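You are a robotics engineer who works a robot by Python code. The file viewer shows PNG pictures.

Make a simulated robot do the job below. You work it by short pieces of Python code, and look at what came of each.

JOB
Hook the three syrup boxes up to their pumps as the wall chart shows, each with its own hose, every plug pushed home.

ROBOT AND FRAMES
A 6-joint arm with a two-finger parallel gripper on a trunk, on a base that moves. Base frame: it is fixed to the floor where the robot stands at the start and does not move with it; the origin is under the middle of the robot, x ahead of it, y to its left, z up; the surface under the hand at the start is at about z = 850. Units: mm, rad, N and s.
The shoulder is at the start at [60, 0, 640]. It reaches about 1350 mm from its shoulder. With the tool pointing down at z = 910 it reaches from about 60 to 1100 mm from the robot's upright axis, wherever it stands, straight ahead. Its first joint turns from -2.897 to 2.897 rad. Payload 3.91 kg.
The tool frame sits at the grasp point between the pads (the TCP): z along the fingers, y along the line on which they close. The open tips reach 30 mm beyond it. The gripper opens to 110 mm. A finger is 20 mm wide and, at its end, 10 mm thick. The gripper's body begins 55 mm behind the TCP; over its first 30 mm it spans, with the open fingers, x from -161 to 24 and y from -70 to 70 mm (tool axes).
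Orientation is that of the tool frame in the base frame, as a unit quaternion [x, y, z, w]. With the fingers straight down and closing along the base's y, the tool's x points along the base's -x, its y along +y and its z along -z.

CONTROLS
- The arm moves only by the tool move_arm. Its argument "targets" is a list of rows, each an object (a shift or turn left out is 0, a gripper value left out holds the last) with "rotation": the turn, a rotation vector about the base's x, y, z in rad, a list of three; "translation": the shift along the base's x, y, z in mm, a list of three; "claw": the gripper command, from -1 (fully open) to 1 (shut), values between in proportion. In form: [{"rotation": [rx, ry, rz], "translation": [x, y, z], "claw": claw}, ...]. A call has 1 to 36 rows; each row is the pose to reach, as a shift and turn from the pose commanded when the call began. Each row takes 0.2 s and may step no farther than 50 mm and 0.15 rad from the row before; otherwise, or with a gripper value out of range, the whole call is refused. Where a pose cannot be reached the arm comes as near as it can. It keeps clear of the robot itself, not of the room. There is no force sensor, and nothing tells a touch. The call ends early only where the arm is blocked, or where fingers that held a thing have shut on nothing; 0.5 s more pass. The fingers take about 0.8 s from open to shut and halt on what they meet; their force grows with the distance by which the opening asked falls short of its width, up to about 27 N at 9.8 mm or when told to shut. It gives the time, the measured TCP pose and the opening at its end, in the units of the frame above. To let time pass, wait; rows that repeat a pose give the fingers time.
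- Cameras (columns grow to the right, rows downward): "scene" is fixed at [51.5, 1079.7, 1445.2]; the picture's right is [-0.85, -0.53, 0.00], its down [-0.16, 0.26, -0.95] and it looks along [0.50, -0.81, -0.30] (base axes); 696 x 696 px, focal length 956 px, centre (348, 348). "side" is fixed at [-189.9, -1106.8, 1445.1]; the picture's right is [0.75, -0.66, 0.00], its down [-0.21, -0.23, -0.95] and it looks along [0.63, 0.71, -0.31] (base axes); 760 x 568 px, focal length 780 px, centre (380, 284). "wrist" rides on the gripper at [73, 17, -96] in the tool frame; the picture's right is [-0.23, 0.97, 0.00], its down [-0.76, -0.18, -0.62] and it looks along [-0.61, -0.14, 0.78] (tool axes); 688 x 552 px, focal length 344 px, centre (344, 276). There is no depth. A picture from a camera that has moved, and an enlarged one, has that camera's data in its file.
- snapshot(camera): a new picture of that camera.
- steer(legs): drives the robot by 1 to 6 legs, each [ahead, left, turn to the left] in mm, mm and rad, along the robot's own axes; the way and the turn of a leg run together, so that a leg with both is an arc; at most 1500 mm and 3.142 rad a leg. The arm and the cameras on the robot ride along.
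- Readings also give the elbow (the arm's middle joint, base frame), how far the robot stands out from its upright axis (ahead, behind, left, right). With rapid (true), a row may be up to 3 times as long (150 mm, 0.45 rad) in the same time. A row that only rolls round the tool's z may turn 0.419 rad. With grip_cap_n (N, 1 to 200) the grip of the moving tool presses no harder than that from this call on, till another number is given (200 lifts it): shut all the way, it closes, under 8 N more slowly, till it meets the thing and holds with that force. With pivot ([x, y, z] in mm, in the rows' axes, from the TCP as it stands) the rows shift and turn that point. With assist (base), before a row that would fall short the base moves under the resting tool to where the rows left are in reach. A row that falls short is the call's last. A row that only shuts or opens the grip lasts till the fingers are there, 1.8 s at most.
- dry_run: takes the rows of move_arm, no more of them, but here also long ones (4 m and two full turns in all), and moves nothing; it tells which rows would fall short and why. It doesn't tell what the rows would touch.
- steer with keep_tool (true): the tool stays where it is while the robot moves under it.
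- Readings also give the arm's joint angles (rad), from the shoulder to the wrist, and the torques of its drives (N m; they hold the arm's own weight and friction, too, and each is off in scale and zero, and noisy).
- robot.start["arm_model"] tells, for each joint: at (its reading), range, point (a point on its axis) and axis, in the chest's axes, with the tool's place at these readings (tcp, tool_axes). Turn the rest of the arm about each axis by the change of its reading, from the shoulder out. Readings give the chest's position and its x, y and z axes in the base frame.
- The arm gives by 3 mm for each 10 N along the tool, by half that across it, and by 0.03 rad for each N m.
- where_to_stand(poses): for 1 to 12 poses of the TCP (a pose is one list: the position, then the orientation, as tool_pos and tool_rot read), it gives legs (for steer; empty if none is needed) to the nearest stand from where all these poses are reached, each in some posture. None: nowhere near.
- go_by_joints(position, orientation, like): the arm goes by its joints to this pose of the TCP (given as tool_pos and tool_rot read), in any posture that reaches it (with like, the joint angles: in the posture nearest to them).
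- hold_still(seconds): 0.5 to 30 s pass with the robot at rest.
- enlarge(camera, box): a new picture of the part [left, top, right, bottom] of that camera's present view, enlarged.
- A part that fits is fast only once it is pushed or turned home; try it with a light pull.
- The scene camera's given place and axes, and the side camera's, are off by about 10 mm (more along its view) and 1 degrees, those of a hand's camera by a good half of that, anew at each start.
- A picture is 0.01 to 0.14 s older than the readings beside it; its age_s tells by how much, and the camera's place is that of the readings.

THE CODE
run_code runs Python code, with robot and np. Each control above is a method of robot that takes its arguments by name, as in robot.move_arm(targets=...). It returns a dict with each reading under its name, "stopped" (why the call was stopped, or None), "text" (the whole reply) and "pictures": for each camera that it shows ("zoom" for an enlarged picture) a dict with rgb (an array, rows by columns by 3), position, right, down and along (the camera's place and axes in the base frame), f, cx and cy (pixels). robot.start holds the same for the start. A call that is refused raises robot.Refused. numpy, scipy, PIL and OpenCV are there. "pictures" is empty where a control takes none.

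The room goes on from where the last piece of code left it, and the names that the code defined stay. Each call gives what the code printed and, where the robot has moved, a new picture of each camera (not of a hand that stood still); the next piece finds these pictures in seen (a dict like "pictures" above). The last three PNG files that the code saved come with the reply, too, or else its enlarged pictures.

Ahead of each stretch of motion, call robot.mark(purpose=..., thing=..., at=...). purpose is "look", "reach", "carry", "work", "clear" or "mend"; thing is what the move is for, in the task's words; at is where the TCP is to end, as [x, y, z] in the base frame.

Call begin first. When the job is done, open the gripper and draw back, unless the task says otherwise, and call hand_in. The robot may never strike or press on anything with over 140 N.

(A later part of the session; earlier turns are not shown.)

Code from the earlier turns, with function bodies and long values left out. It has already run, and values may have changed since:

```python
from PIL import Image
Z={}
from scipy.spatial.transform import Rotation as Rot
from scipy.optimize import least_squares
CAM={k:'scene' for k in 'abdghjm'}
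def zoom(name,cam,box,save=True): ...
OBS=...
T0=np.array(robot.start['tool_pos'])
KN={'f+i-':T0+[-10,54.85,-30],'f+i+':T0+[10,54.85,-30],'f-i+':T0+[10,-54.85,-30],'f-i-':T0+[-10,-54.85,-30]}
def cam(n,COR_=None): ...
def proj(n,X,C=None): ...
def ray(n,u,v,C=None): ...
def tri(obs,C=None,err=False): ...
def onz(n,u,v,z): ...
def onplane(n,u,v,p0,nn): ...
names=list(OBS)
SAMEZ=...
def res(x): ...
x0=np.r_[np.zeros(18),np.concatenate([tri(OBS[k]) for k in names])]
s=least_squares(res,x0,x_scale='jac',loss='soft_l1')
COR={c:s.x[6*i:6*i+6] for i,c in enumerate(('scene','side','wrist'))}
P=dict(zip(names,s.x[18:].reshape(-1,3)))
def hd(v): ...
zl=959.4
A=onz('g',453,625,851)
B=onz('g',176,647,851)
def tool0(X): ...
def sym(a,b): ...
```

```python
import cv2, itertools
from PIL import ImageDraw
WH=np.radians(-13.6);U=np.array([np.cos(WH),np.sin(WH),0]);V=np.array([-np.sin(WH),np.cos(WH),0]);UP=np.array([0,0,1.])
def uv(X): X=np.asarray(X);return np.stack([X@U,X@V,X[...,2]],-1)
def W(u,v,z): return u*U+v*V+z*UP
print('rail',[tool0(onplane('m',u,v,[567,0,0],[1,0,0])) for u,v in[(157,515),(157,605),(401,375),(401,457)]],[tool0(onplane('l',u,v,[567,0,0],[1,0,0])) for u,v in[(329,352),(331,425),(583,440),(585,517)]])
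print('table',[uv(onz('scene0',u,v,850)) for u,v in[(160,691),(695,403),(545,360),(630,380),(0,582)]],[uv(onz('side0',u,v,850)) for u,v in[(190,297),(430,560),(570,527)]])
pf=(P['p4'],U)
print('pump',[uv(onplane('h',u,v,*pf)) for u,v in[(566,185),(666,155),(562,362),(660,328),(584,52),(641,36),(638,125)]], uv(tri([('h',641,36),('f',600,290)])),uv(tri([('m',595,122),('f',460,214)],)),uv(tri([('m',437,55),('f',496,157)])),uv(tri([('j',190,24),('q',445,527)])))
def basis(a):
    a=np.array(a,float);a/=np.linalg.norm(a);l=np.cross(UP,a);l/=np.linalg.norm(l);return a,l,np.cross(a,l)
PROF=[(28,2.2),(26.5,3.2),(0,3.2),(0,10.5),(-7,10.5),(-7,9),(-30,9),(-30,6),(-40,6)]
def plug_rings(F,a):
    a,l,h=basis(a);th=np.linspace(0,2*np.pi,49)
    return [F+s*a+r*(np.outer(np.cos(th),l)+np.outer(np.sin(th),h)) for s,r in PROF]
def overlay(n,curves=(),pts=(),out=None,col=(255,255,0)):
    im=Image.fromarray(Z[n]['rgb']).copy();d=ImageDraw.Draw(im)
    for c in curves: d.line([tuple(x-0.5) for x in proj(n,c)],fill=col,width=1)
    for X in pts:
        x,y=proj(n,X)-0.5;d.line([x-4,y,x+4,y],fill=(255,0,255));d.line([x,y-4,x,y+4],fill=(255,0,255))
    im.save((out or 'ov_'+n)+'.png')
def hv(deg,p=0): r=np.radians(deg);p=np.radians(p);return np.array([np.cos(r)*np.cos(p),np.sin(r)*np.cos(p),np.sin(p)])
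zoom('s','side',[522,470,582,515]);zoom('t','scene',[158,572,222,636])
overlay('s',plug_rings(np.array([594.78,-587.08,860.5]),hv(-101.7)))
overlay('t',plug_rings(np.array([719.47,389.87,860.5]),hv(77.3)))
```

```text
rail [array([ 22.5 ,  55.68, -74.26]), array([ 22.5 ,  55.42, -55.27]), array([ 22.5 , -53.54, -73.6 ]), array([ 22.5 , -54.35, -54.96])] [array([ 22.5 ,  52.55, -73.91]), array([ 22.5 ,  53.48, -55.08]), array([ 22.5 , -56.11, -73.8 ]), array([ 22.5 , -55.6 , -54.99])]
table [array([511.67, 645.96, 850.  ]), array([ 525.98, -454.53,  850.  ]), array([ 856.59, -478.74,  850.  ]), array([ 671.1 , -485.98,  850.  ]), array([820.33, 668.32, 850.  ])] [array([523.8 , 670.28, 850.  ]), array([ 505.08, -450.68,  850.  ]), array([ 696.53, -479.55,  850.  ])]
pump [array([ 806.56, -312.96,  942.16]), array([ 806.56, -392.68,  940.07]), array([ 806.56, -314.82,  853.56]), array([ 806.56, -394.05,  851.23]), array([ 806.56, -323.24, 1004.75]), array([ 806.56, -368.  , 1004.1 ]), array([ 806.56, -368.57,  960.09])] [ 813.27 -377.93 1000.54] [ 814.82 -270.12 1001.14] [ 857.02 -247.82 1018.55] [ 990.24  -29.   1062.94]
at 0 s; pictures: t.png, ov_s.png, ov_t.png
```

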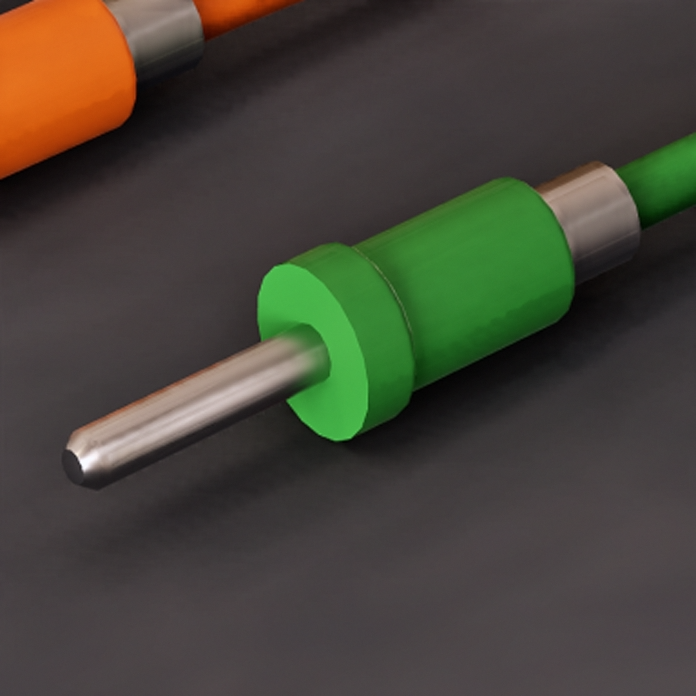

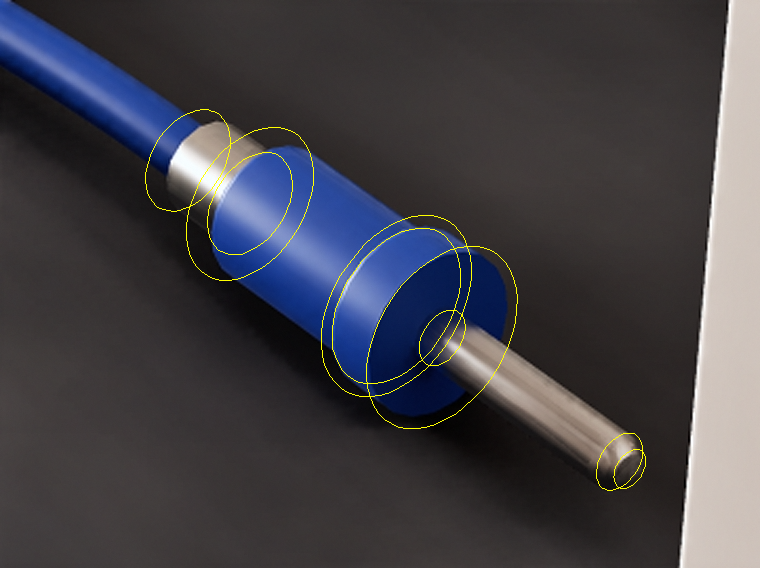

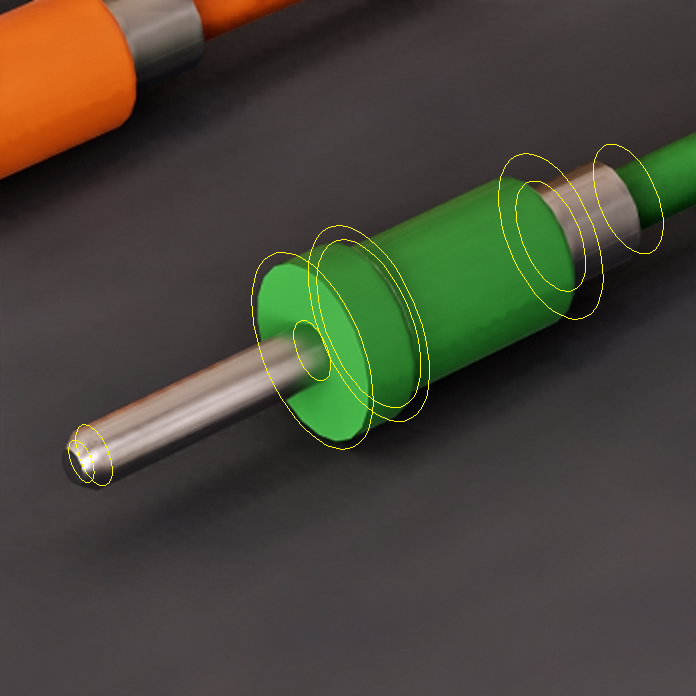

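```python
from scipy.spatial.transform import Slerp
PROF=[(28.5,2.0),(27,3.15),(0,3.15),(0,9.5),(-6,9.5),(-6,8),(-27.5,8),(-27.5,5.5),(-37,5.5)]
AM=robot.start['arm_model'];LAST=dict(robot.start)
def fk(q,rd=None):
    rd=rd or LAST
    R=np.eye(3);t=np.zeros(3);pts=[];axs=[]
    for i in range(7):
        p=np.array(AM['point'][i]);a=np.array(AM['axis'][i]);pts.append(R@p+t);axs.append(R@a)
        if np.linalg.norm(a)<.5: continue
        Ri=Rot.from_rotvec(a/np.linalg.norm(a)*(q[i]-AM['at'][i])).as_matrix();t=t+R@(p-Ri@p);R=R@Ri
    C=np.array(rd['chest axes']).T;c=np.array(rd['chest position'])
    return c+C@(R@np.array(AM['tcp'])+t),C@R@np.array(AM['tool_axes']).T,[c+C@p for p in pts],[C@a for a in axs]
def ik(p,R,q0):
    idx=[0,1,3,4,5,6]
    def f(x):
        q=np.zeros(7);q[idx]=x;a,B,_,_=fk(q);return np.r_[a-p,300*Rot.from_matrix(B@R.T).as_rotvec()]
    s=least_squares(f,np.array(q0)[idx]);q=np.zeros(7);q[idx]=s.x;return q
def boxpts(lo,hi,n=5):
    g=np.array(list(itertools.product(*[np.linspace(a,b,n) for a,b in zip(lo,hi)])));return g
def hand(w):
    H={}
    H['finger']=np.r_[boxpts([-10,w/2,-55],[10,w/2+10,30]),boxpts([-10,-w/2-10,-55],[10,-w/2,30]),boxpts([-11,w/2,-55],[11,w/2+15,5]),boxpts([-11,-w/2-15,-55],[11,-w/2,5])]
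    H['body']=boxpts([-23,-56,-100],[23,56,-55],9)
    c=np.array([(-128,-55),(-161,-75),(-131,-127),(-99,-107)],float)
    H['copper']=np.array([[*(c[i]+(c[(i+1)%4]-c[i])*s)][:1]+[y]+[*(c[i]+(c[(i+1)%4]-c[i])*s)][1:] for i in range(4) for s in np.linspace(0,1,6) for y in np.linspace(-33,33,7)])
    M=np.array([[-0.23,0.97,0],[-0.76,-0.18,-0.62],[-0.61,-0.14,0.78]])
    H['cam']=np.array([79,18,-111.5])+boxpts([-13]*3,[13]*3,3)@M
    th=np.linspace(0,2*np.pi,16,endpoint=False)
    H['neck']=np.array([[36*np.cos(a),36*np.sin(a),z] for a in th for z in(-100,-120,-140,-160)])
    return H
def obox(front,deg,wid,dep,z0,z1):
    a=hv(deg);l=np.cross(UP,a);c=np.array([front[0],front[1],0])+a*dep/2+UP*(z0+z1)/2
    return c,np.c_[a,l,UP],np.array([dep/2,wid/2,(z1-z0)/2])
SH={'lime':-15.0,'tonic':-14.6,'peach':-46.6,'p1':-13.6,'p3':-13.6,'p4':-13.6}
OB={k:obox(P[k],SH[k],139,157,850,1059) for k in('lime','tonic','peach')}
OB['pumps']=obox(W(806,-194,0),-13.6,412,190,850,1020);OB['pipes']=obox(W(850,-194,0),-13.6,412,140,850,1070)
OB['table']=obox(W(505,95,0),-13.6,1160,490,800,850.3);OB['shelf']=obox(W(600,-795,0),-13.6,600,400,0,2000);OB['wall']=obox(W(990,0,0),-13.6,3000,100,0,2000)
def sd(X,o):
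    c,M,h=o;q=np.abs((X-c)@M)-h;return np.linalg.norm(np.maximum(q,0),axis=-1)+np.minimum(q.max(-1),0)
def clear(p,R,w,q):
    parts={k:p+v@R.T for k,v in hand(w).items()}
    _,_,pts,axs=fk(q);wc=pts[5];ax=axs[5]/np.linalg.norm(axs[5]);e1=axs[4]/np.linalg.norm(axs[4]);e2=np.cross(ax,e1);th=np.linspace(0,2*np.pi,16,endpoint=False)
    parts['wrist']=np.array([wc+s*ax+44*(np.cos(a)*e1+np.sin(a)*e2) for a in th for s in(-52,-25,0,25,52)])
    parts['fore']=np.array([wc-s*e1+52*(np.cos(a)*ax+np.sin(a)*e2) for a in th for s in np.arange(40,500,30)])
    return {(k,o):float(sd(v,OB[o]).min()) for k,v in parts.items() for o in OB}
CMD=[T0.copy(),Rot.from_quat(robot.start['tool_rot']).as_matrix(),110.]
def toolR(a,t,roll=0):
    a,l,h=basis(a);t=np.radians(t);z=np.sin(t)*a-np.cos(t)*h;x=-np.cos(t)*a-np.sin(t)*h
    return Rot.from_rotvec(a*np.radians(roll)).as_matrix()@np.c_[x,l,z]
def grasp(F,deg,t,f0,zc=852.0,yaw=0):
    R=toolR(hv(deg+yaw),t);c=np.array([F[0],F[1],zc])+f0*hv(deg);return c-R@np.array([10,0,30.]),R
def path(wps,vmax=44,wmax=0.135,minrows=2,start=None):
    """smooth Bezier curve through control poses (p,R,w), eased at both ends"""
    K=[tuple(start or CMD)]+[tuple(w) for w in wps]
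    def at(s):
        L=K
        while len(L)>1:
            L=[(a[0]+(b[0]-a[0])*s,Rot.from_rotvec(Rot.from_matrix(b[1]@a[1].T).as_rotvec()*s).as_matrix()@a[1],a[2]+(b[2]-a[2])*s) for a,b in zip(L[:-1],L[1:])]
        return L[0]
    return retime(at,vmax,wmax,minrows)
def retime(at,vmax=44,wmax=0.135,minrows=2):
    S=np.linspace(0,1,161);D=[at(s) for s in S]
    c=np.r_[0,np.cumsum([max(np.linalg.norm(b[0]-a[0])/vmax,Rot.from_matrix(b[1]@a[1].T).magnitude()/wmax,1e-9) for a,b in zip(D[:-1],D[1:])])]
    n=minrows
    while True:
        v=np.minimum(1,np.minimum(np.arange(1,n+1)/2.2,np.arange(n,0,-1)/2.8))
        if v.sum()>=c[-1]: break
        n+=1
    return [at(np.interp(x,c,S)) for x in np.cumsum(v)/v.sum()*c[-1]]
def rows(ps): return [{'translation':[float(x) for x in p-CMD[0]],'rotation':[float(x) for x in Rot.from_matrix(R@CMD[1].T).as_rotvec()],'claw':float(np.clip(1-2*w/110,-1,1))} for p,R,w in ps]
def check(ps,lim=25,q=None,dry=True):
    q=np.array(LAST['joint angles']) if q is None else q;m={};Q=[]
    for i,(p,R,w) in enumerate(ps):
        q=ik(p,R,q);Q.append(q)
        for k,v in clear(p,R,max(w,15),q).items():
            if v<m.get(k,(1e9,))[0]: m[k]=(round(v,1),i)
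    Q=np.array(Q);print(len(ps),'rows; close:',{k:v for k,v in m.items() if v[0]<lim});print(' q end',q,'min',Q.min(0),'max',Q.max(0),'step',np.abs(np.diff(Q,axis=0)).max(0) if len(Q)>1 else '')
    if dry: print(robot.dry_run(targets=rows(ps))['text'][:300])
    return q
def pose(r=None): r=r or LAST;return np.array(r['tool_pos']),Rot.from_quat(r['tool_rot']).as_matrix()
def go(ps,**kw):
    global LAST
    r=robot.move_arm(targets=rows(ps),**kw);LAST=r
    CMD[:]=[ps[-1][0].copy(),ps[-1][1].copy(),ps[-1][2]]
    p,R=pose();print('t',r['clock'],'stopped',r['stopped'],'pos',p,'err',p-CMD[0],'rot err deg',np.degrees(Rot.from_matrix(R@CMD[1].T).as_rotvec()),'w',r['width'],'tq',r['joint torques'])
    if r['stopped']: print(r['text'])
    return r
FbR=np.array([594.9,-586.6,860.])
gp,gR=grasp(FbR,-101.7,50,-20)
print(gp)
pre=gp+UP*35-hv(-101.7)*10
ps=path([(W(520,20,1030),toolR(hv(-35),10),90),(W(640,-330,1020),toolR(hv(-95),45),40),(pre,gR,36)])
q=check(ps,40)
check(path([(gp,gR,36)],start=ps[-1]),40,q,False)
```

```text
[ 602.31 -550.81  878.94]
17 rows; close: {('finger', 'table'): (36.7, 16), ('body', 'pumps'): (36.3, 16)}
 q end [ 0.59  0.21  0.    1.75 -0.97  1.03  1.65] min [-0.09 -0.22  0.    1.75 -0.97  1.03  0.15] max [ 0.59  0.21  0.    1.91 -0.01  1.42  1.65] step [0.06 0.07 0.   0.03 0.09 0.04 0.14]
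every row is in reach
3 rows; close: {('finger', 'table'): (1.7, 2), ('body', 'pumps'): (36.0, 2), ('cam', 'table'): (24.3, 2)}
 q end [ 0.61  0.24  0.    1.78 -1.    0.99  1.7 ] min [ 0.6   0.22  0.    1.76 -1.    0.99  1.66] max [ 0.61  0.24  0.    1.78 -0.98  1.02  1.7 ] step [0.01 0.01 0.   0.02 0.01 0.02 0.02]
at 0 s; pictures: scene, wrist, side
```

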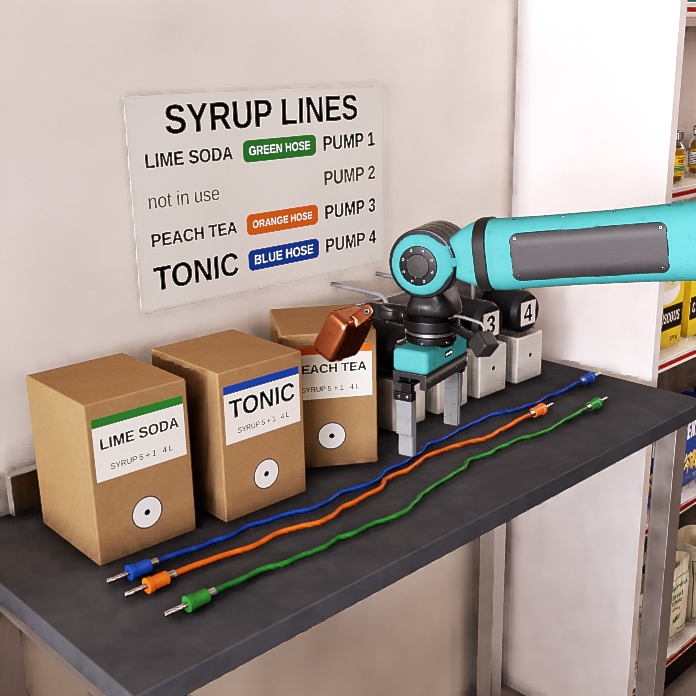

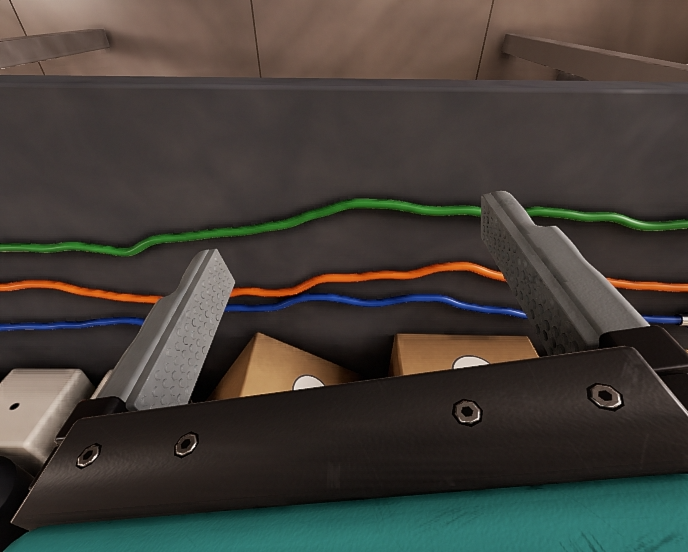

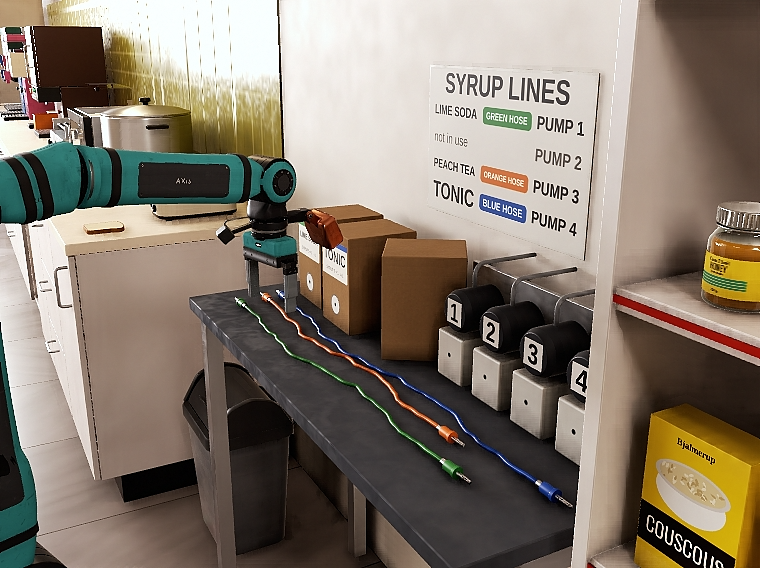

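```python
robot.mark(purpose='reach',thing='blue hose plug, pump end',at=[float(x) for x in gp])
r=go(ps)
def zat(name,c,X,half=45,save=True):
    """enlarge camera c round point X, half-size in mm"""
    if c=='wrist':
        Z['w_']=robot.snapshot(camera='wrist')['pictures']['wrist'];CAM['w_']='wrist';n='w_'
    else: n=c+'0'
    o,M,f,_,_=cam(n);u,v=proj(n,X);h=half*f/((X-o)@M[:,2]);H,Wd=Z[n]['rgb'].shape[:2];hw=h*Wd/H
    u=np.clip(u,hw,Wd-hw);v=np.clip(v,h,H-h)
    return zoom(name,c,[u-hw,v-h,u+hw,v+h],save)
def fing(p,R,w):
    L=[]
    for s in(1,-1):
        for y in(w/2,w/2+10): L.append(p+np.array([[-10,s*y,0],[-10,s*y,30],[10,s*y,30],[10,s*y,0]])@R.T)
    return L
p,R=pose()
for n,c in(('a1','scene'),('a2','side'),('a3','wrist')):
    zat(n,c,p-UP*15,65,False);overlay(n,fing(p,R,r['width'])+plug_rings(FbR,hv(-101.7)))
```

```text
t 4.6 stopped None pos [ 603.2 -542.   912.7] err [-1.14 -0.99 -1.24] rot err deg [-0.03  0.07  0.12] w 36.3 tq [-0.01, -36.19, 1.49, -21.19, -1.03, 0.14, -0.02]
at 5 s; pictures: scene, wrist, side, ov_a1.png, ov_a2.png, ov_a3.png
```

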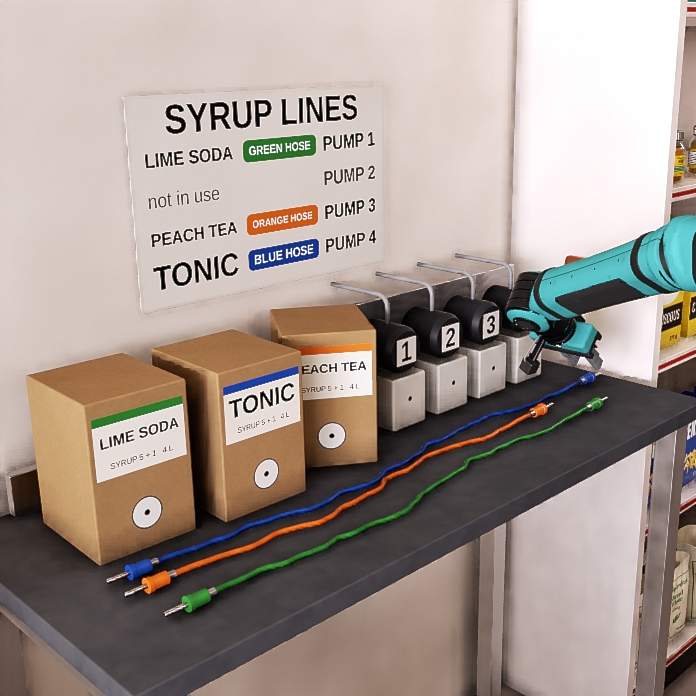

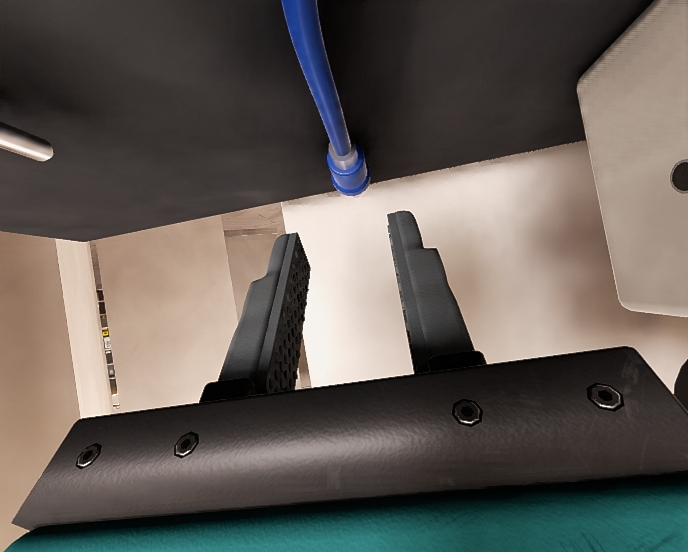

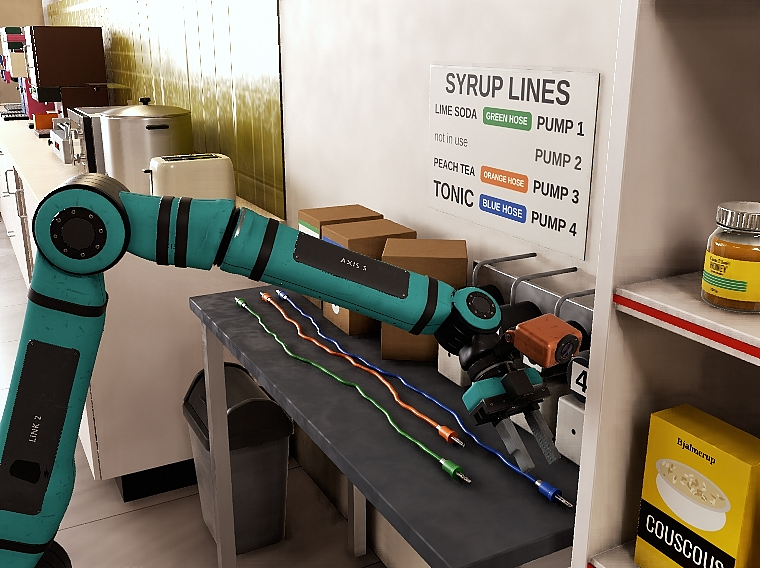

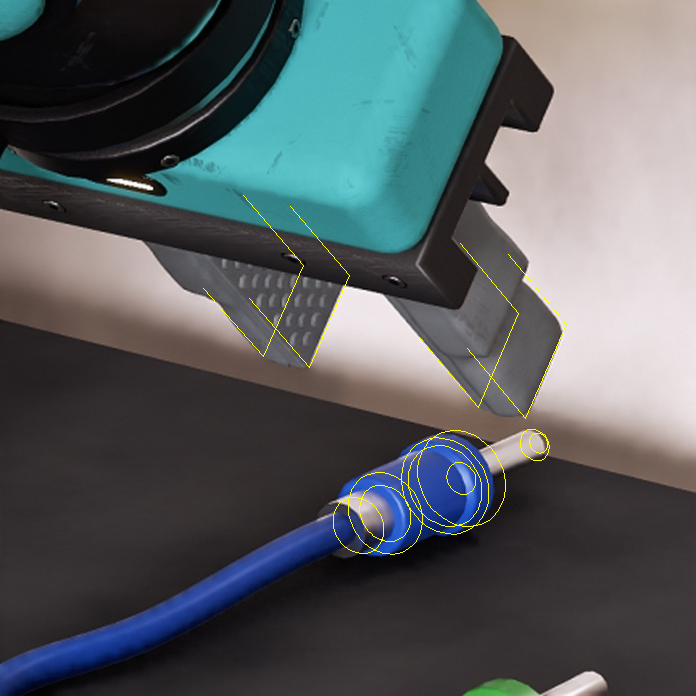

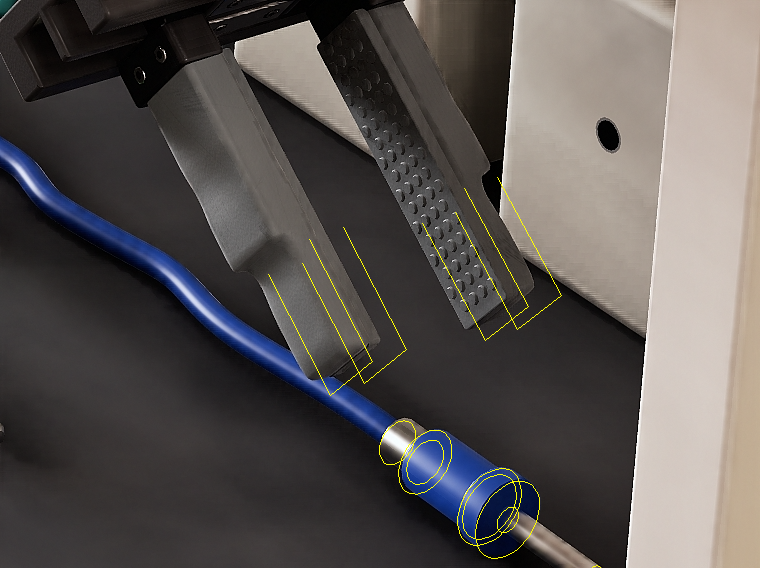

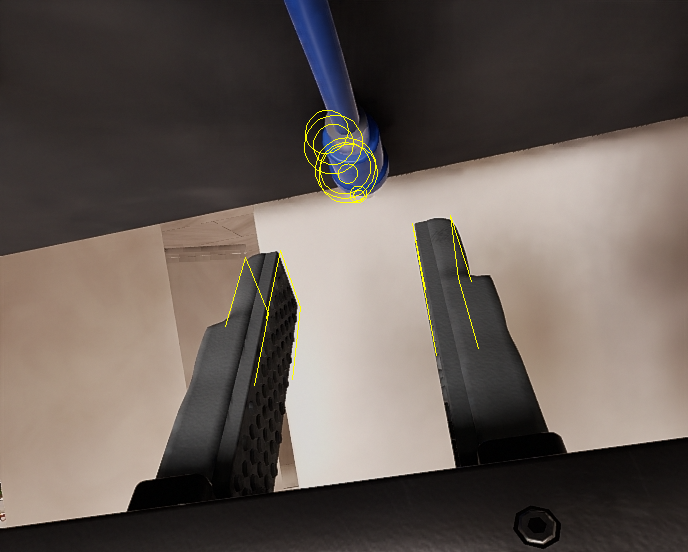

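```python
POSES={0:(T0,Rot.from_quat(robot.start['tool_rot']).as_matrix()),1:pose()}
print({k:LAST[k] for k in('chest position','chest axes','robot x, y, heading','joint angles')},fk(LAST['joint angles'])[0])
Z['w1']=seen['wrist'];CAM['w1']='wrist'
zat('b1','side',p-UP*20,45);zoom('b2','scene',[385,330,501,446]);zoom('b3','wrist',[260,130,440,274])
```

```text
{'chest position': [63.0, -1.1, 640.0], 'chest axes': [[1.0, 0.0, -0.0034], [0.0, 1.0, 0.0017], [0.0034, -0.0017, 1.0]], 'robot x, y, heading': [-3.4, 1.8, 0.001], 'joint angles': [0.593, 0.202, 0.0, 1.752, -0.972, 1.03, 1.644]} [ 602.34 -541.24  917.53]
at 5 s; pictures: b1.png, b2.png, b3.png
```

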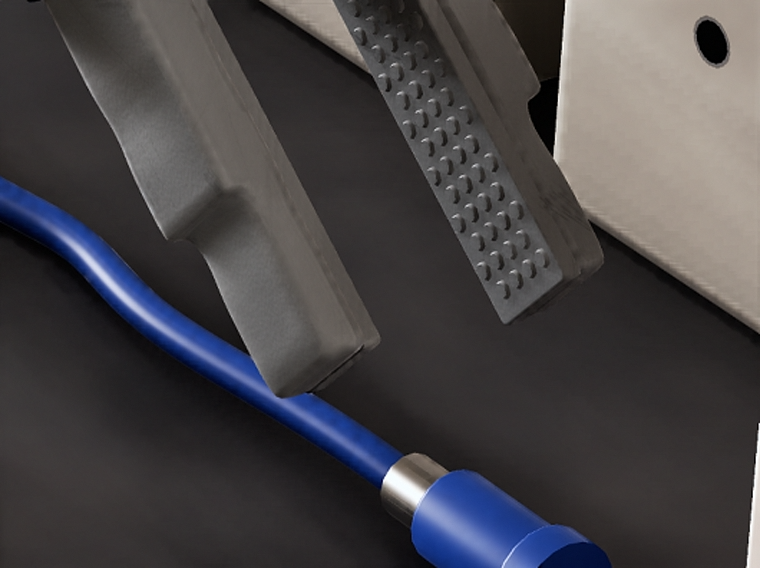

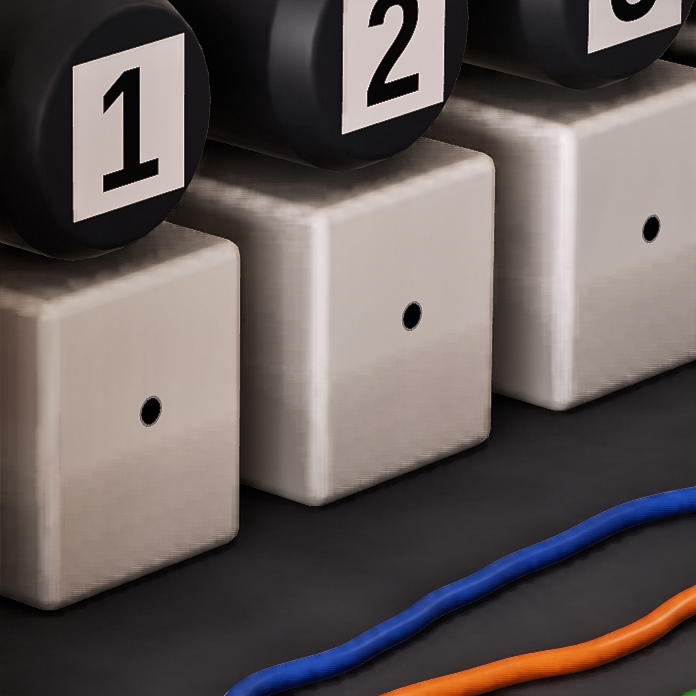

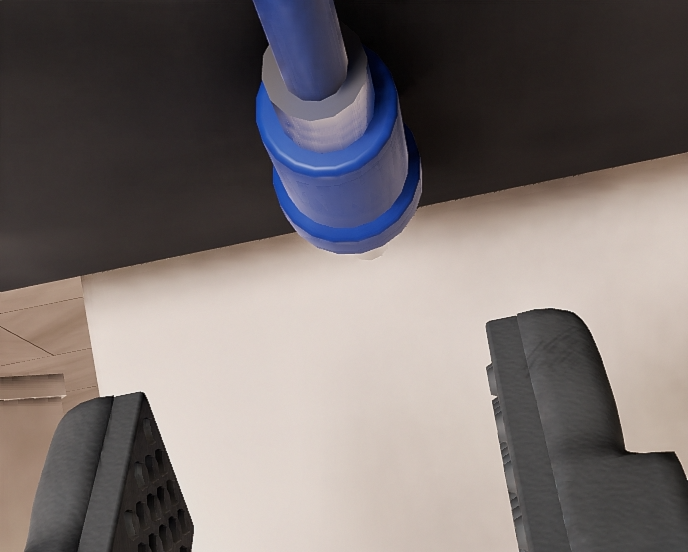

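```python
zoom('b4','wrist',[568,130,688,226]);zoom('b5','wrist',[0,100,120,196]);zoom('b6','side',[480,300,600,390])
```

```text
at 5 s; pictures: b4.png, b5.png, b6.png
```

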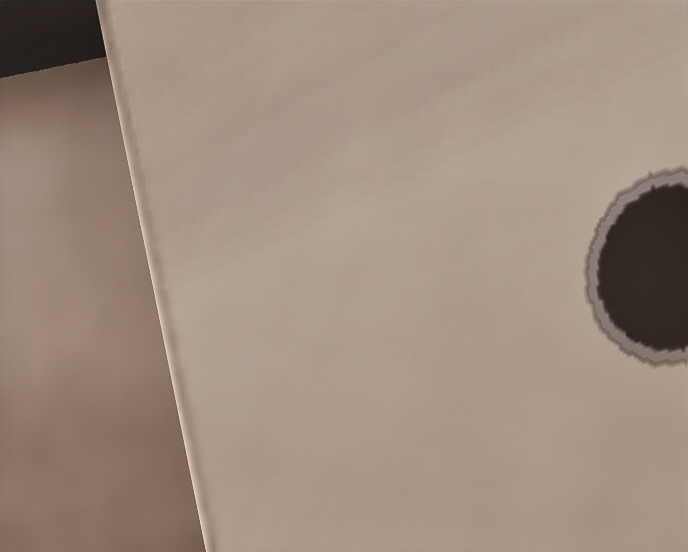

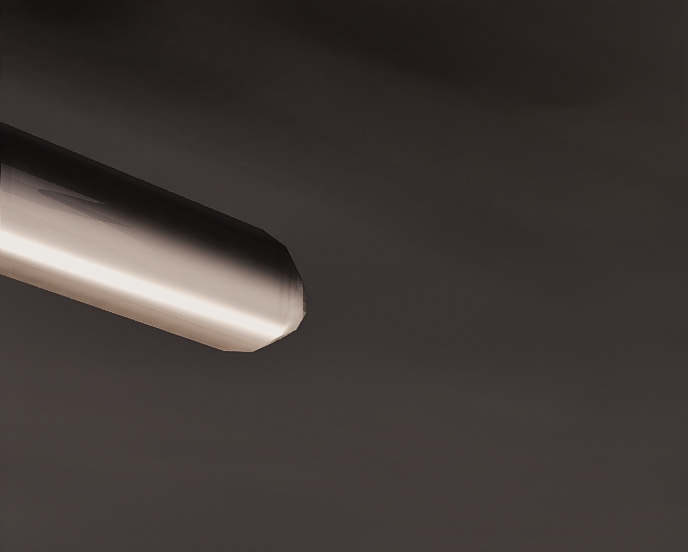

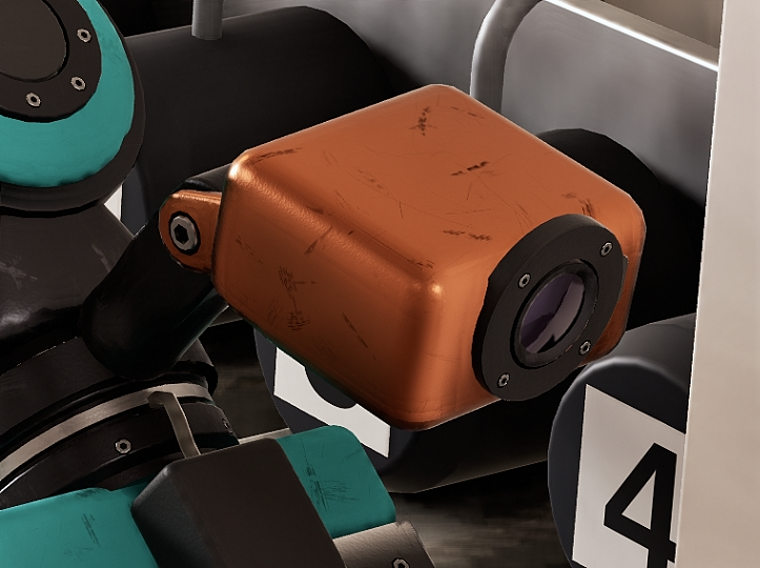

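```python
PID={k:0 for k in Z};PID.update({k:1 for k in('a1','a2','a3','b1','b2','b3','b4','b5','b6','w1')})
WID={0:109.7,1:36.3}
for k in list(OBS):
    if k[0]=='f' or k in('s1','s2','s3','s4'): del OBS[k]
OBS['p4']+=[('b4',669,267),('b1',712,41.5)];OBS['p3']+=[('b2',651,228.5)];OBS['p2']+=[('b2',411.5,316)];OBS['p1']=[('b2',150.5,411.5),('f',193,241)]
OBS['oRtip']+=[('b5',285,305)];OBS['bRend']=[('b3',314,72),('s',199,166),('a1',346,527)]
# tool points: (kind, sx, sy)
TOBS=[(('so',0,1),[('m',180,552),('l',347,398),('o',522,452)]),(('si',0,1),[('m',228,522),('l',393,415),('o',247,484),('a1',54,206)]),
(('si',0,-1),[('m',340,456),('l',510,456),('n',373,449),('a1',291,258)]),(('so',0,-1),[('m',384,430),('l',560,473),('n',177,471),('a1',394,281)]),
(('f',1,1),[('h',178,638),('e',165,256),('o',275,48),('b1',505,324),('b3',486,322),('a1',307,368)]),(('f',-1,1),[('e',216,248),('o',274,135),('b1',563,277)]),
(('f',-1,-1),[('h',285,515),('n',470,123),('b1',381,340),('b3',193,525)]),(('f',1,-1),[('h',337,524),('n',433,57),('b3',144,392)]),
(('c',1,-1),[('a2',140,75),('l',685,545)]),(('c',-1,-1),[('a2',161,56),('l',724,538)]),(('c',-1,1),[('h',111,411)]),(('c',1,1),[('h',142,416),('m',40,647)]),
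(('b',0,-1),[('k',307,197),('b6',182,233)]),(('b',0,1),[('j',400,189)])]
TP=np.array([22.4,45.7,25.1,-63.5, 10,0.5,30, 5,14,-45, -80,15,-128.])
TP0=TP.copy();TPS=np.array([2,2,2,2, .3,.3,.3, 3,3,5, 10,10,10])
def tpt(k,w,T):
    kind,sx,sy=k
    if kind=='so': return np.array([T[0],sy*T[1],T[3]])
    if kind=='si': return np.array([T[0],sy*T[2],T[3]])
    if kind=='To': return np.array([-T[0],sy*T[1],T[3]])
    if kind=='Ti': return np.array([-T[0],sy*T[2],T[3]])
    if kind=='f': return np.array([sx*T[4],sy*(w/2+T[5]),T[6]])
    if kind=='c': return np.array([sx*T[7],sy*(w/2+T[8]),T[9]])
    if kind=='b': return np.array([T[10],sy*T[11],T[12]])
PE={i:np.zeros(6) for i in POSES}
_MC={}
def tpose(i,C=None):
    e=(C or {}).get(i,PE.get(i,np.zeros(6)));p,R=POSES[i];return p+e[:3],Rot.from_rotvec(e[3:]).as_matrix()@R
def cam(n,C=None):
    p=Z[n];c=(C or COR)[CAM[n]]
    if _MC.get(n,(None,))[0] is not p:
        M=np.array([p['right'],p['down'],p['along']]).T;U_,_,Vt=np.linalg.svd(M);_MC[n]=(p,U_@Vt)
    M=_MC[n][1];o=np.array(p['position'])+M@c[:3];M=M@Rot.from_rotvec(c[3:]).as_matrix()
    if CAM[n]=='wrist' and PID.get(n) in POSES:
        i=PID[n];p1,R1=tpose(i,C);p0,R0=POSES[i];D=R1@R0.T;o=p1+D@(o-p0);M=D@M
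    return o,M,p['f'],p['cx'],p['cy']
SAMEZ=[['p1','p2','p3','p4'],['lime','tonic'],['chTL','chTR'],['chBL','chBR'],['bLtip','oLtip','gLtip','bRtip','oRtip','gRtip'],['tonLabBR','tonLabBL','limeLabBR']]
def bundle(verbose=True):
    global COR,PE,TP
    names=list(OBS);ids=list(POSES);CN=('scene','side','wrist');n0=18+6*len(ids)
    def unpack(x):
        C={c:x[6*i:6*i+6] for i,c in enumerate(CN)};C.update({k:x[18+6*i:24+6*i] for i,k in enumerate(ids)})
        return C,x[n0:n0+13],dict(zip(names,x[n0+13:].reshape(-1,3)))
    used={n for k in names for n,_,_ in OBS[k]}|{n for _,L in TOBS for n,_,_ in L}
    def res(x,show=False):
        C,T,Q=unpack(x);r=[];cm={n:cam(n,C) for n in used};tp={i:tpose(i,C) for i in ids}
        def e(n,X,u,v):
            o,M,f,cx,cy=cm[n];q=(X-o)@M;return q[:2]-q[2]*np.array([u-cx,v-cy])/f,q[2]/f
        for c in CN:
            s=0.6 if c=='wrist' else 1;r+=list(C[c][:3]/(np.array([7,7,12])*s))+list(C[c][3:]/(0.012*s))
        for i in ids: r+=list(C[i][:3]/0.6)+list(C[i][3:]/0.003)
        r+=list((T-TP0)/TPS)
        for k in names:
            for n,u,v in OBS[k]:
                s=0.12 if k in('p1','p2','p3','p4','lime','tonic','peach') else 0.35
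                if k.endswith(('nBR','nBL','hBR','eBR')): s=1
                d,px=e(n,Q[k],u,v);d_=d/np.hypot(s,0.6*px);r+=list(d_)
                if show and np.abs(d_).max()>1.5: print('  ',k,n,d)
        for k,L in TOBS:
            for n,u,v in L:
                p,R=tp[PID[n]];d,px=e(n,p+R@tpt(k,WID[PID[n]],T),u,v);d_=d/np.hypot(0.35 if k[0]=='f' else 0.2,0.6*px);r+=list(d_)
                if show and np.abs(d_).max()>1.5: print('  ',k,n,d)
        for g in SAMEZ:
            z=np.array([Q[k][2] for k in g]);r+=list((z-z.mean())/(0.7 if 'bLtip' in g else 0.2))
        r+=list((Q['chTL']-Q['chBL'])[:2]/0.5)+list((Q['chTR']-Q['chBR'])[:2]/0.5)
        return np.array(r)
    x0=np.concatenate([COR[c] for c in CN]+[PE.get(i,np.zeros(6)) for i in ids]+[TP]+[P[k] if k in P else tri(OBS[k]) for k in names])
    s=least_squares(res,x0,x_scale='jac',loss='soft_l1',f_scale=1.5,max_nfev=40)
    C,TP,Q=unpack(s.x);COR={c:C[c] for c in CN};PE={i:C[i] for i in ids};P.update(Q);res(s.x,True)
    if verbose:
        for c in C: print(c,C[c][:3],np.degrees(C[c][3:]))
        print(TP);print({k:np.round(Q[k],1).tolist() for k in names})
bundle()
```

```text
oRtip b [  0.26 -18.15]
   oRtip c [28.84  0.51]
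   oRtip b5 [ -0.73 -30.03]
   chTR p [ 0.03 -0.84]
   chTR q [-0.11  0.86]
   ('f', 1, 1) e [1.73 0.49]
   ('f', -1, 1) e [ 0.06 -0.69]
   ('f', -1, 1) o [-0.23 -0.68]
   ('f', -1, -1) b3 [0.31 0.68]
   ('b', 0, 1) j [0.11 2.15]
scene [5.15 0.77 4.97] [ 0.69 -1.24  0.75]
side [ 3.7   1.49 -6.16] [0.68 0.35 0.1 ]
wrist [-0.96 -7.04 -3.58] [-0.13 -0.03 -0.1 ]
0 [ 0.17 -0.36 -0.34] [0.07 0.27 0.09]
1 [-0.15  0.44  0.36] [ 0.03 -0.04 -0.08]
[  23.47   45.94   25.15  -64.41    9.83    0.96   29.98    5.5    16.2   -48.68  -84.79   14.03 -129.12]
{'bLtip': [832.1, 403.1, 860.1], 'oLtip': [792.7, 414.0, 860.2], 'gLtip': [725.7, 419.6, 860.1], 'bRtip': [591.4, -619.0, 859.3], 'oRtip': [617.5, -443.9, 867.2], 'gRtip': [536.1, -491.3, 859.4], 'p4': [702.3, -541.7, 898.9], 'p3': [727.8, -434.7, 899.0], 'p2': [753.6, -327.8, 899.0], 'lime': [859.9, 305.2, 899.8], 'tonic': [801.6, 136.7, 899.7], 'chTL': [1046.7, 103.7, 1394.1], 'chTR': [927.7, -390.6, 1394.2], 'chBL': [1046.7, 103.7, 1084.8], 'chBR': [927.6, -390.6, 1084.8], 'tonBR': [785.7, 70.9, 850.9], 'tonBL': [819.5, 203.5, 851.4], 'limeBR': [843.9, 238.3, 850.8], 'tonLabBR': [786.0, 76.2, 959.6], 'tonLabBL': [817.7, 196.8, 959.6], 'limeLabBR': [843.6, 244.9, 959.6], 'peachBR': [751.6, -68.9, 850.4], 'p1': [779.2, -220.7, 899.1], 'bRend': [606.3, -553.1, 858.4]}
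at 5 s; pictures: none, as the robot has not moved
```

```python
OBS['oRtip']=OBS['oRtip'][:2];OBS['gRtip']+=[('b5',285,305)];del P['oRtip']
TOBS[4][1].remove(('e',165,256));TOBS.pop()
bundle()
P['peach']=onz('g',277.5,525,P['tonic'][2])
p,R=tpose(1)
a=P['bRtip']-P['bRend'];print(np.linalg.norm(a),hd(a));a/=np.linalg.norm(a);FbR=P['bRtip']-28.7*a;print(FbR)
for n in('a1','a2','b3'): overlay(n,fing(p,R,36.3)+plug_rings(FbR,a))
```

```text
('f', -1, 1) o [-0.32 -0.75]
   ('f', -1, -1) b3 [0.28 0.54]
scene [5.05 1.2  1.92] [ 0.7  -1.26  0.74]
side [ 3.41  1.24 -6.98] [0.67 0.36 0.08]
wrist [-1.01 -6.79 -3.5 ] [-0.05  0.01 -0.15]
0 [ 0.18 -0.13 -0.49] [-0.    0.23  0.04]
1 [-0.16  0.18  0.51] [-0.    0.01 -0.02]
[  23.46   45.89   25.12  -64.5     9.77    0.92   30.03    5.5    16.33  -48.75  -84.65   14.22 -129.  ]
{'bLtip': [832.7, 404.2, 859.4], 'oLtip': [793.2, 415.1, 859.5], 'gLtip': [726.1, 420.7, 859.5], 'bRtip': [591.4, -619.3, 859.3], 'oRtip': [606.4, -415.3, 859.5], 'gRtip': [536.1, -491.3, 859.2], 'p4': [702.3, -541.9, 899.0], 'p3': [727.9, -434.8, 899.0], 'p2': [753.8, -327.7, 899.0], 'lime': [860.4, 306.2, 899.4], 'tonic': [802.0, 137.4, 899.3], 'chTL': [1047.4, 104.6, 1394.7], 'chTR': [928.2, -390.3, 1394.8], 'chBL': [1047.5, 104.6, 1084.9], 'chBR': [928.1, -390.3, 1084.9], 'tonBR': [786.0, 71.3, 850.5], 'tonBL': [820.0, 204.0, 850.8], 'limeBR': [844.4, 239.1, 850.3], 'tonLabBR': [786.4, 76.8, 959.4], 'tonLabBL': [818.1, 197.6, 959.3], 'limeLabBR': [844.1, 245.8, 959.4], 'peachBR': [751.8, -68.6, 850.1], 'p1': [779.4, -220.5, 899.0], 'bRend': [606.2, -553.4, 858.5]}
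67.58566000469911 -102.71700328466117
[ 597.67 -591.3   858.94]
at 5 s; pictures: ov_a1.png, ov_a2.png, ov_b3.png
```

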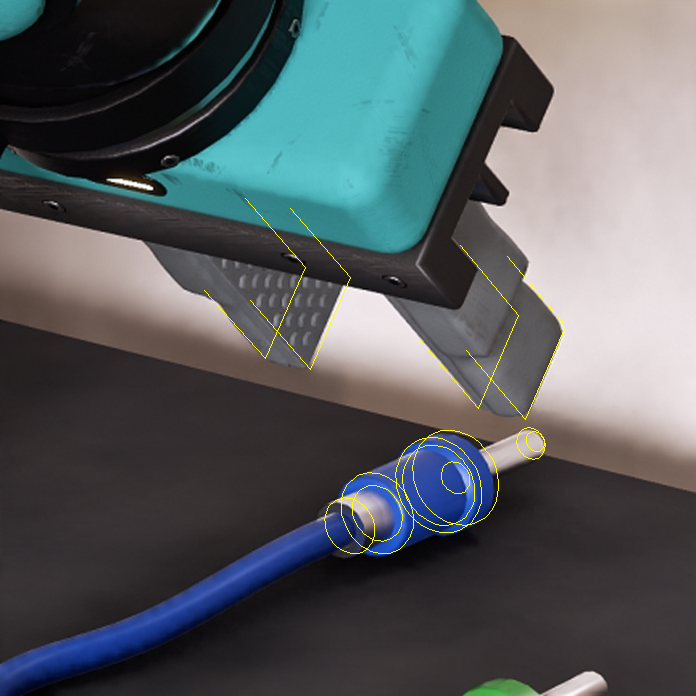

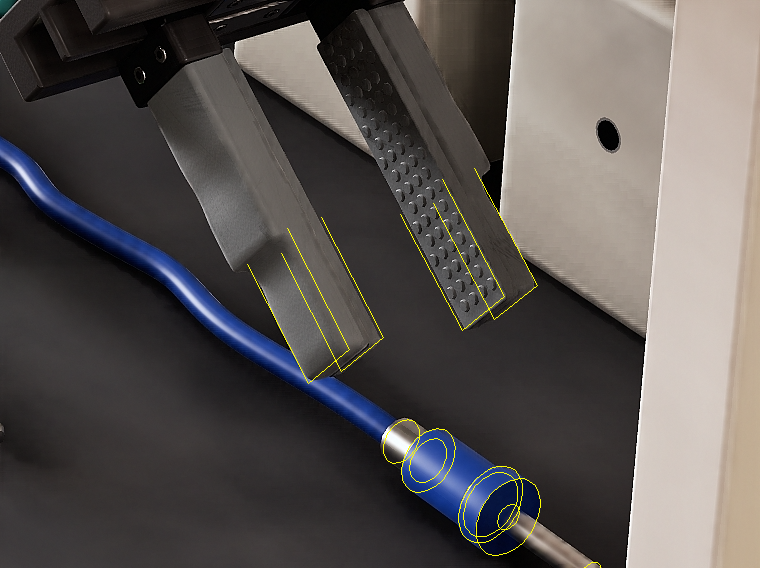

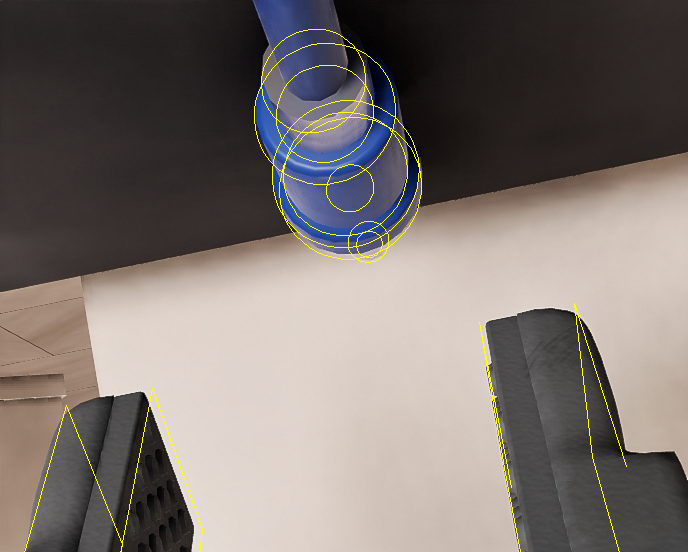

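```python
PROF=[(29,2.0),(27.5,3.15),(0,3.15),(0,9.5),(-6,9.5),(-6,8.1),(-28.5,8.1),(-28.5,5.5),(-38.5,5.5)]
def setob():
    for k in('lime','tonic','peach'): OB[k]=obox(P[k],SH[k],140,158,850,1060)
    u,v,_=uv((P['p1']+P['p4'])/2);OB['pumps']=obox(W(u,v,0),-13.6,415,190,850,1021);OB['pipes']=obox(W(u+44,v,0),-13.6,415,140,850,1072);OB['table']=obox(W(505,95,0),-13.6,1170,490,800,849.6)
setob();print(hd(P['p1']-P['p4'])-90)
OFF=tpose(1)[0]-CMD[0];print(OFF)
gp,gR=grasp(FbR,-102.5,50,-20,zc=851.2)
ps=path([(gp-OFF+UP*18,gR,36),(gp-OFF,gR,36)],vmax=20)
check(ps,25,dry=False)
r=go(ps+[(gp-OFF,gR,0)])
p,R=pose()
for n,c in(('c1','scene'),('c2','side'),('c3','wrist')): zat(n,c,FbR+UP*10-a*10,45)
```

```text
-13.493880224387695
[-1.3  -0.81 -0.73]
4 rows; close: {('finger', 'table'): (2.3, 3), ('cam', 'table'): (24.9, 3)}
 q end [ 0.6   0.25  0.    1.77 -1.    1.    1.7 ] min [ 0.59  0.22  0.    1.75 -1.    1.    1.66] max [ 0.6   0.25  0.    1.77 -0.98  1.03  1.7 ] step [0.01 0.02 0.   0.01 0.01 0.01 0.02]
t 6.4 stopped None pos [ 606.9 -554.2  878.8] err [ 0.02  0.6  -0.07] rot err deg [0.23 0.35 0.23] w 14.5 tq [-0.23, -36.6, 0.89, -20.9, -1.23, 0.14, 0.02]
at 6 s; pictures: scene, wrist, side, c1.png, c2.png, c3.png
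```

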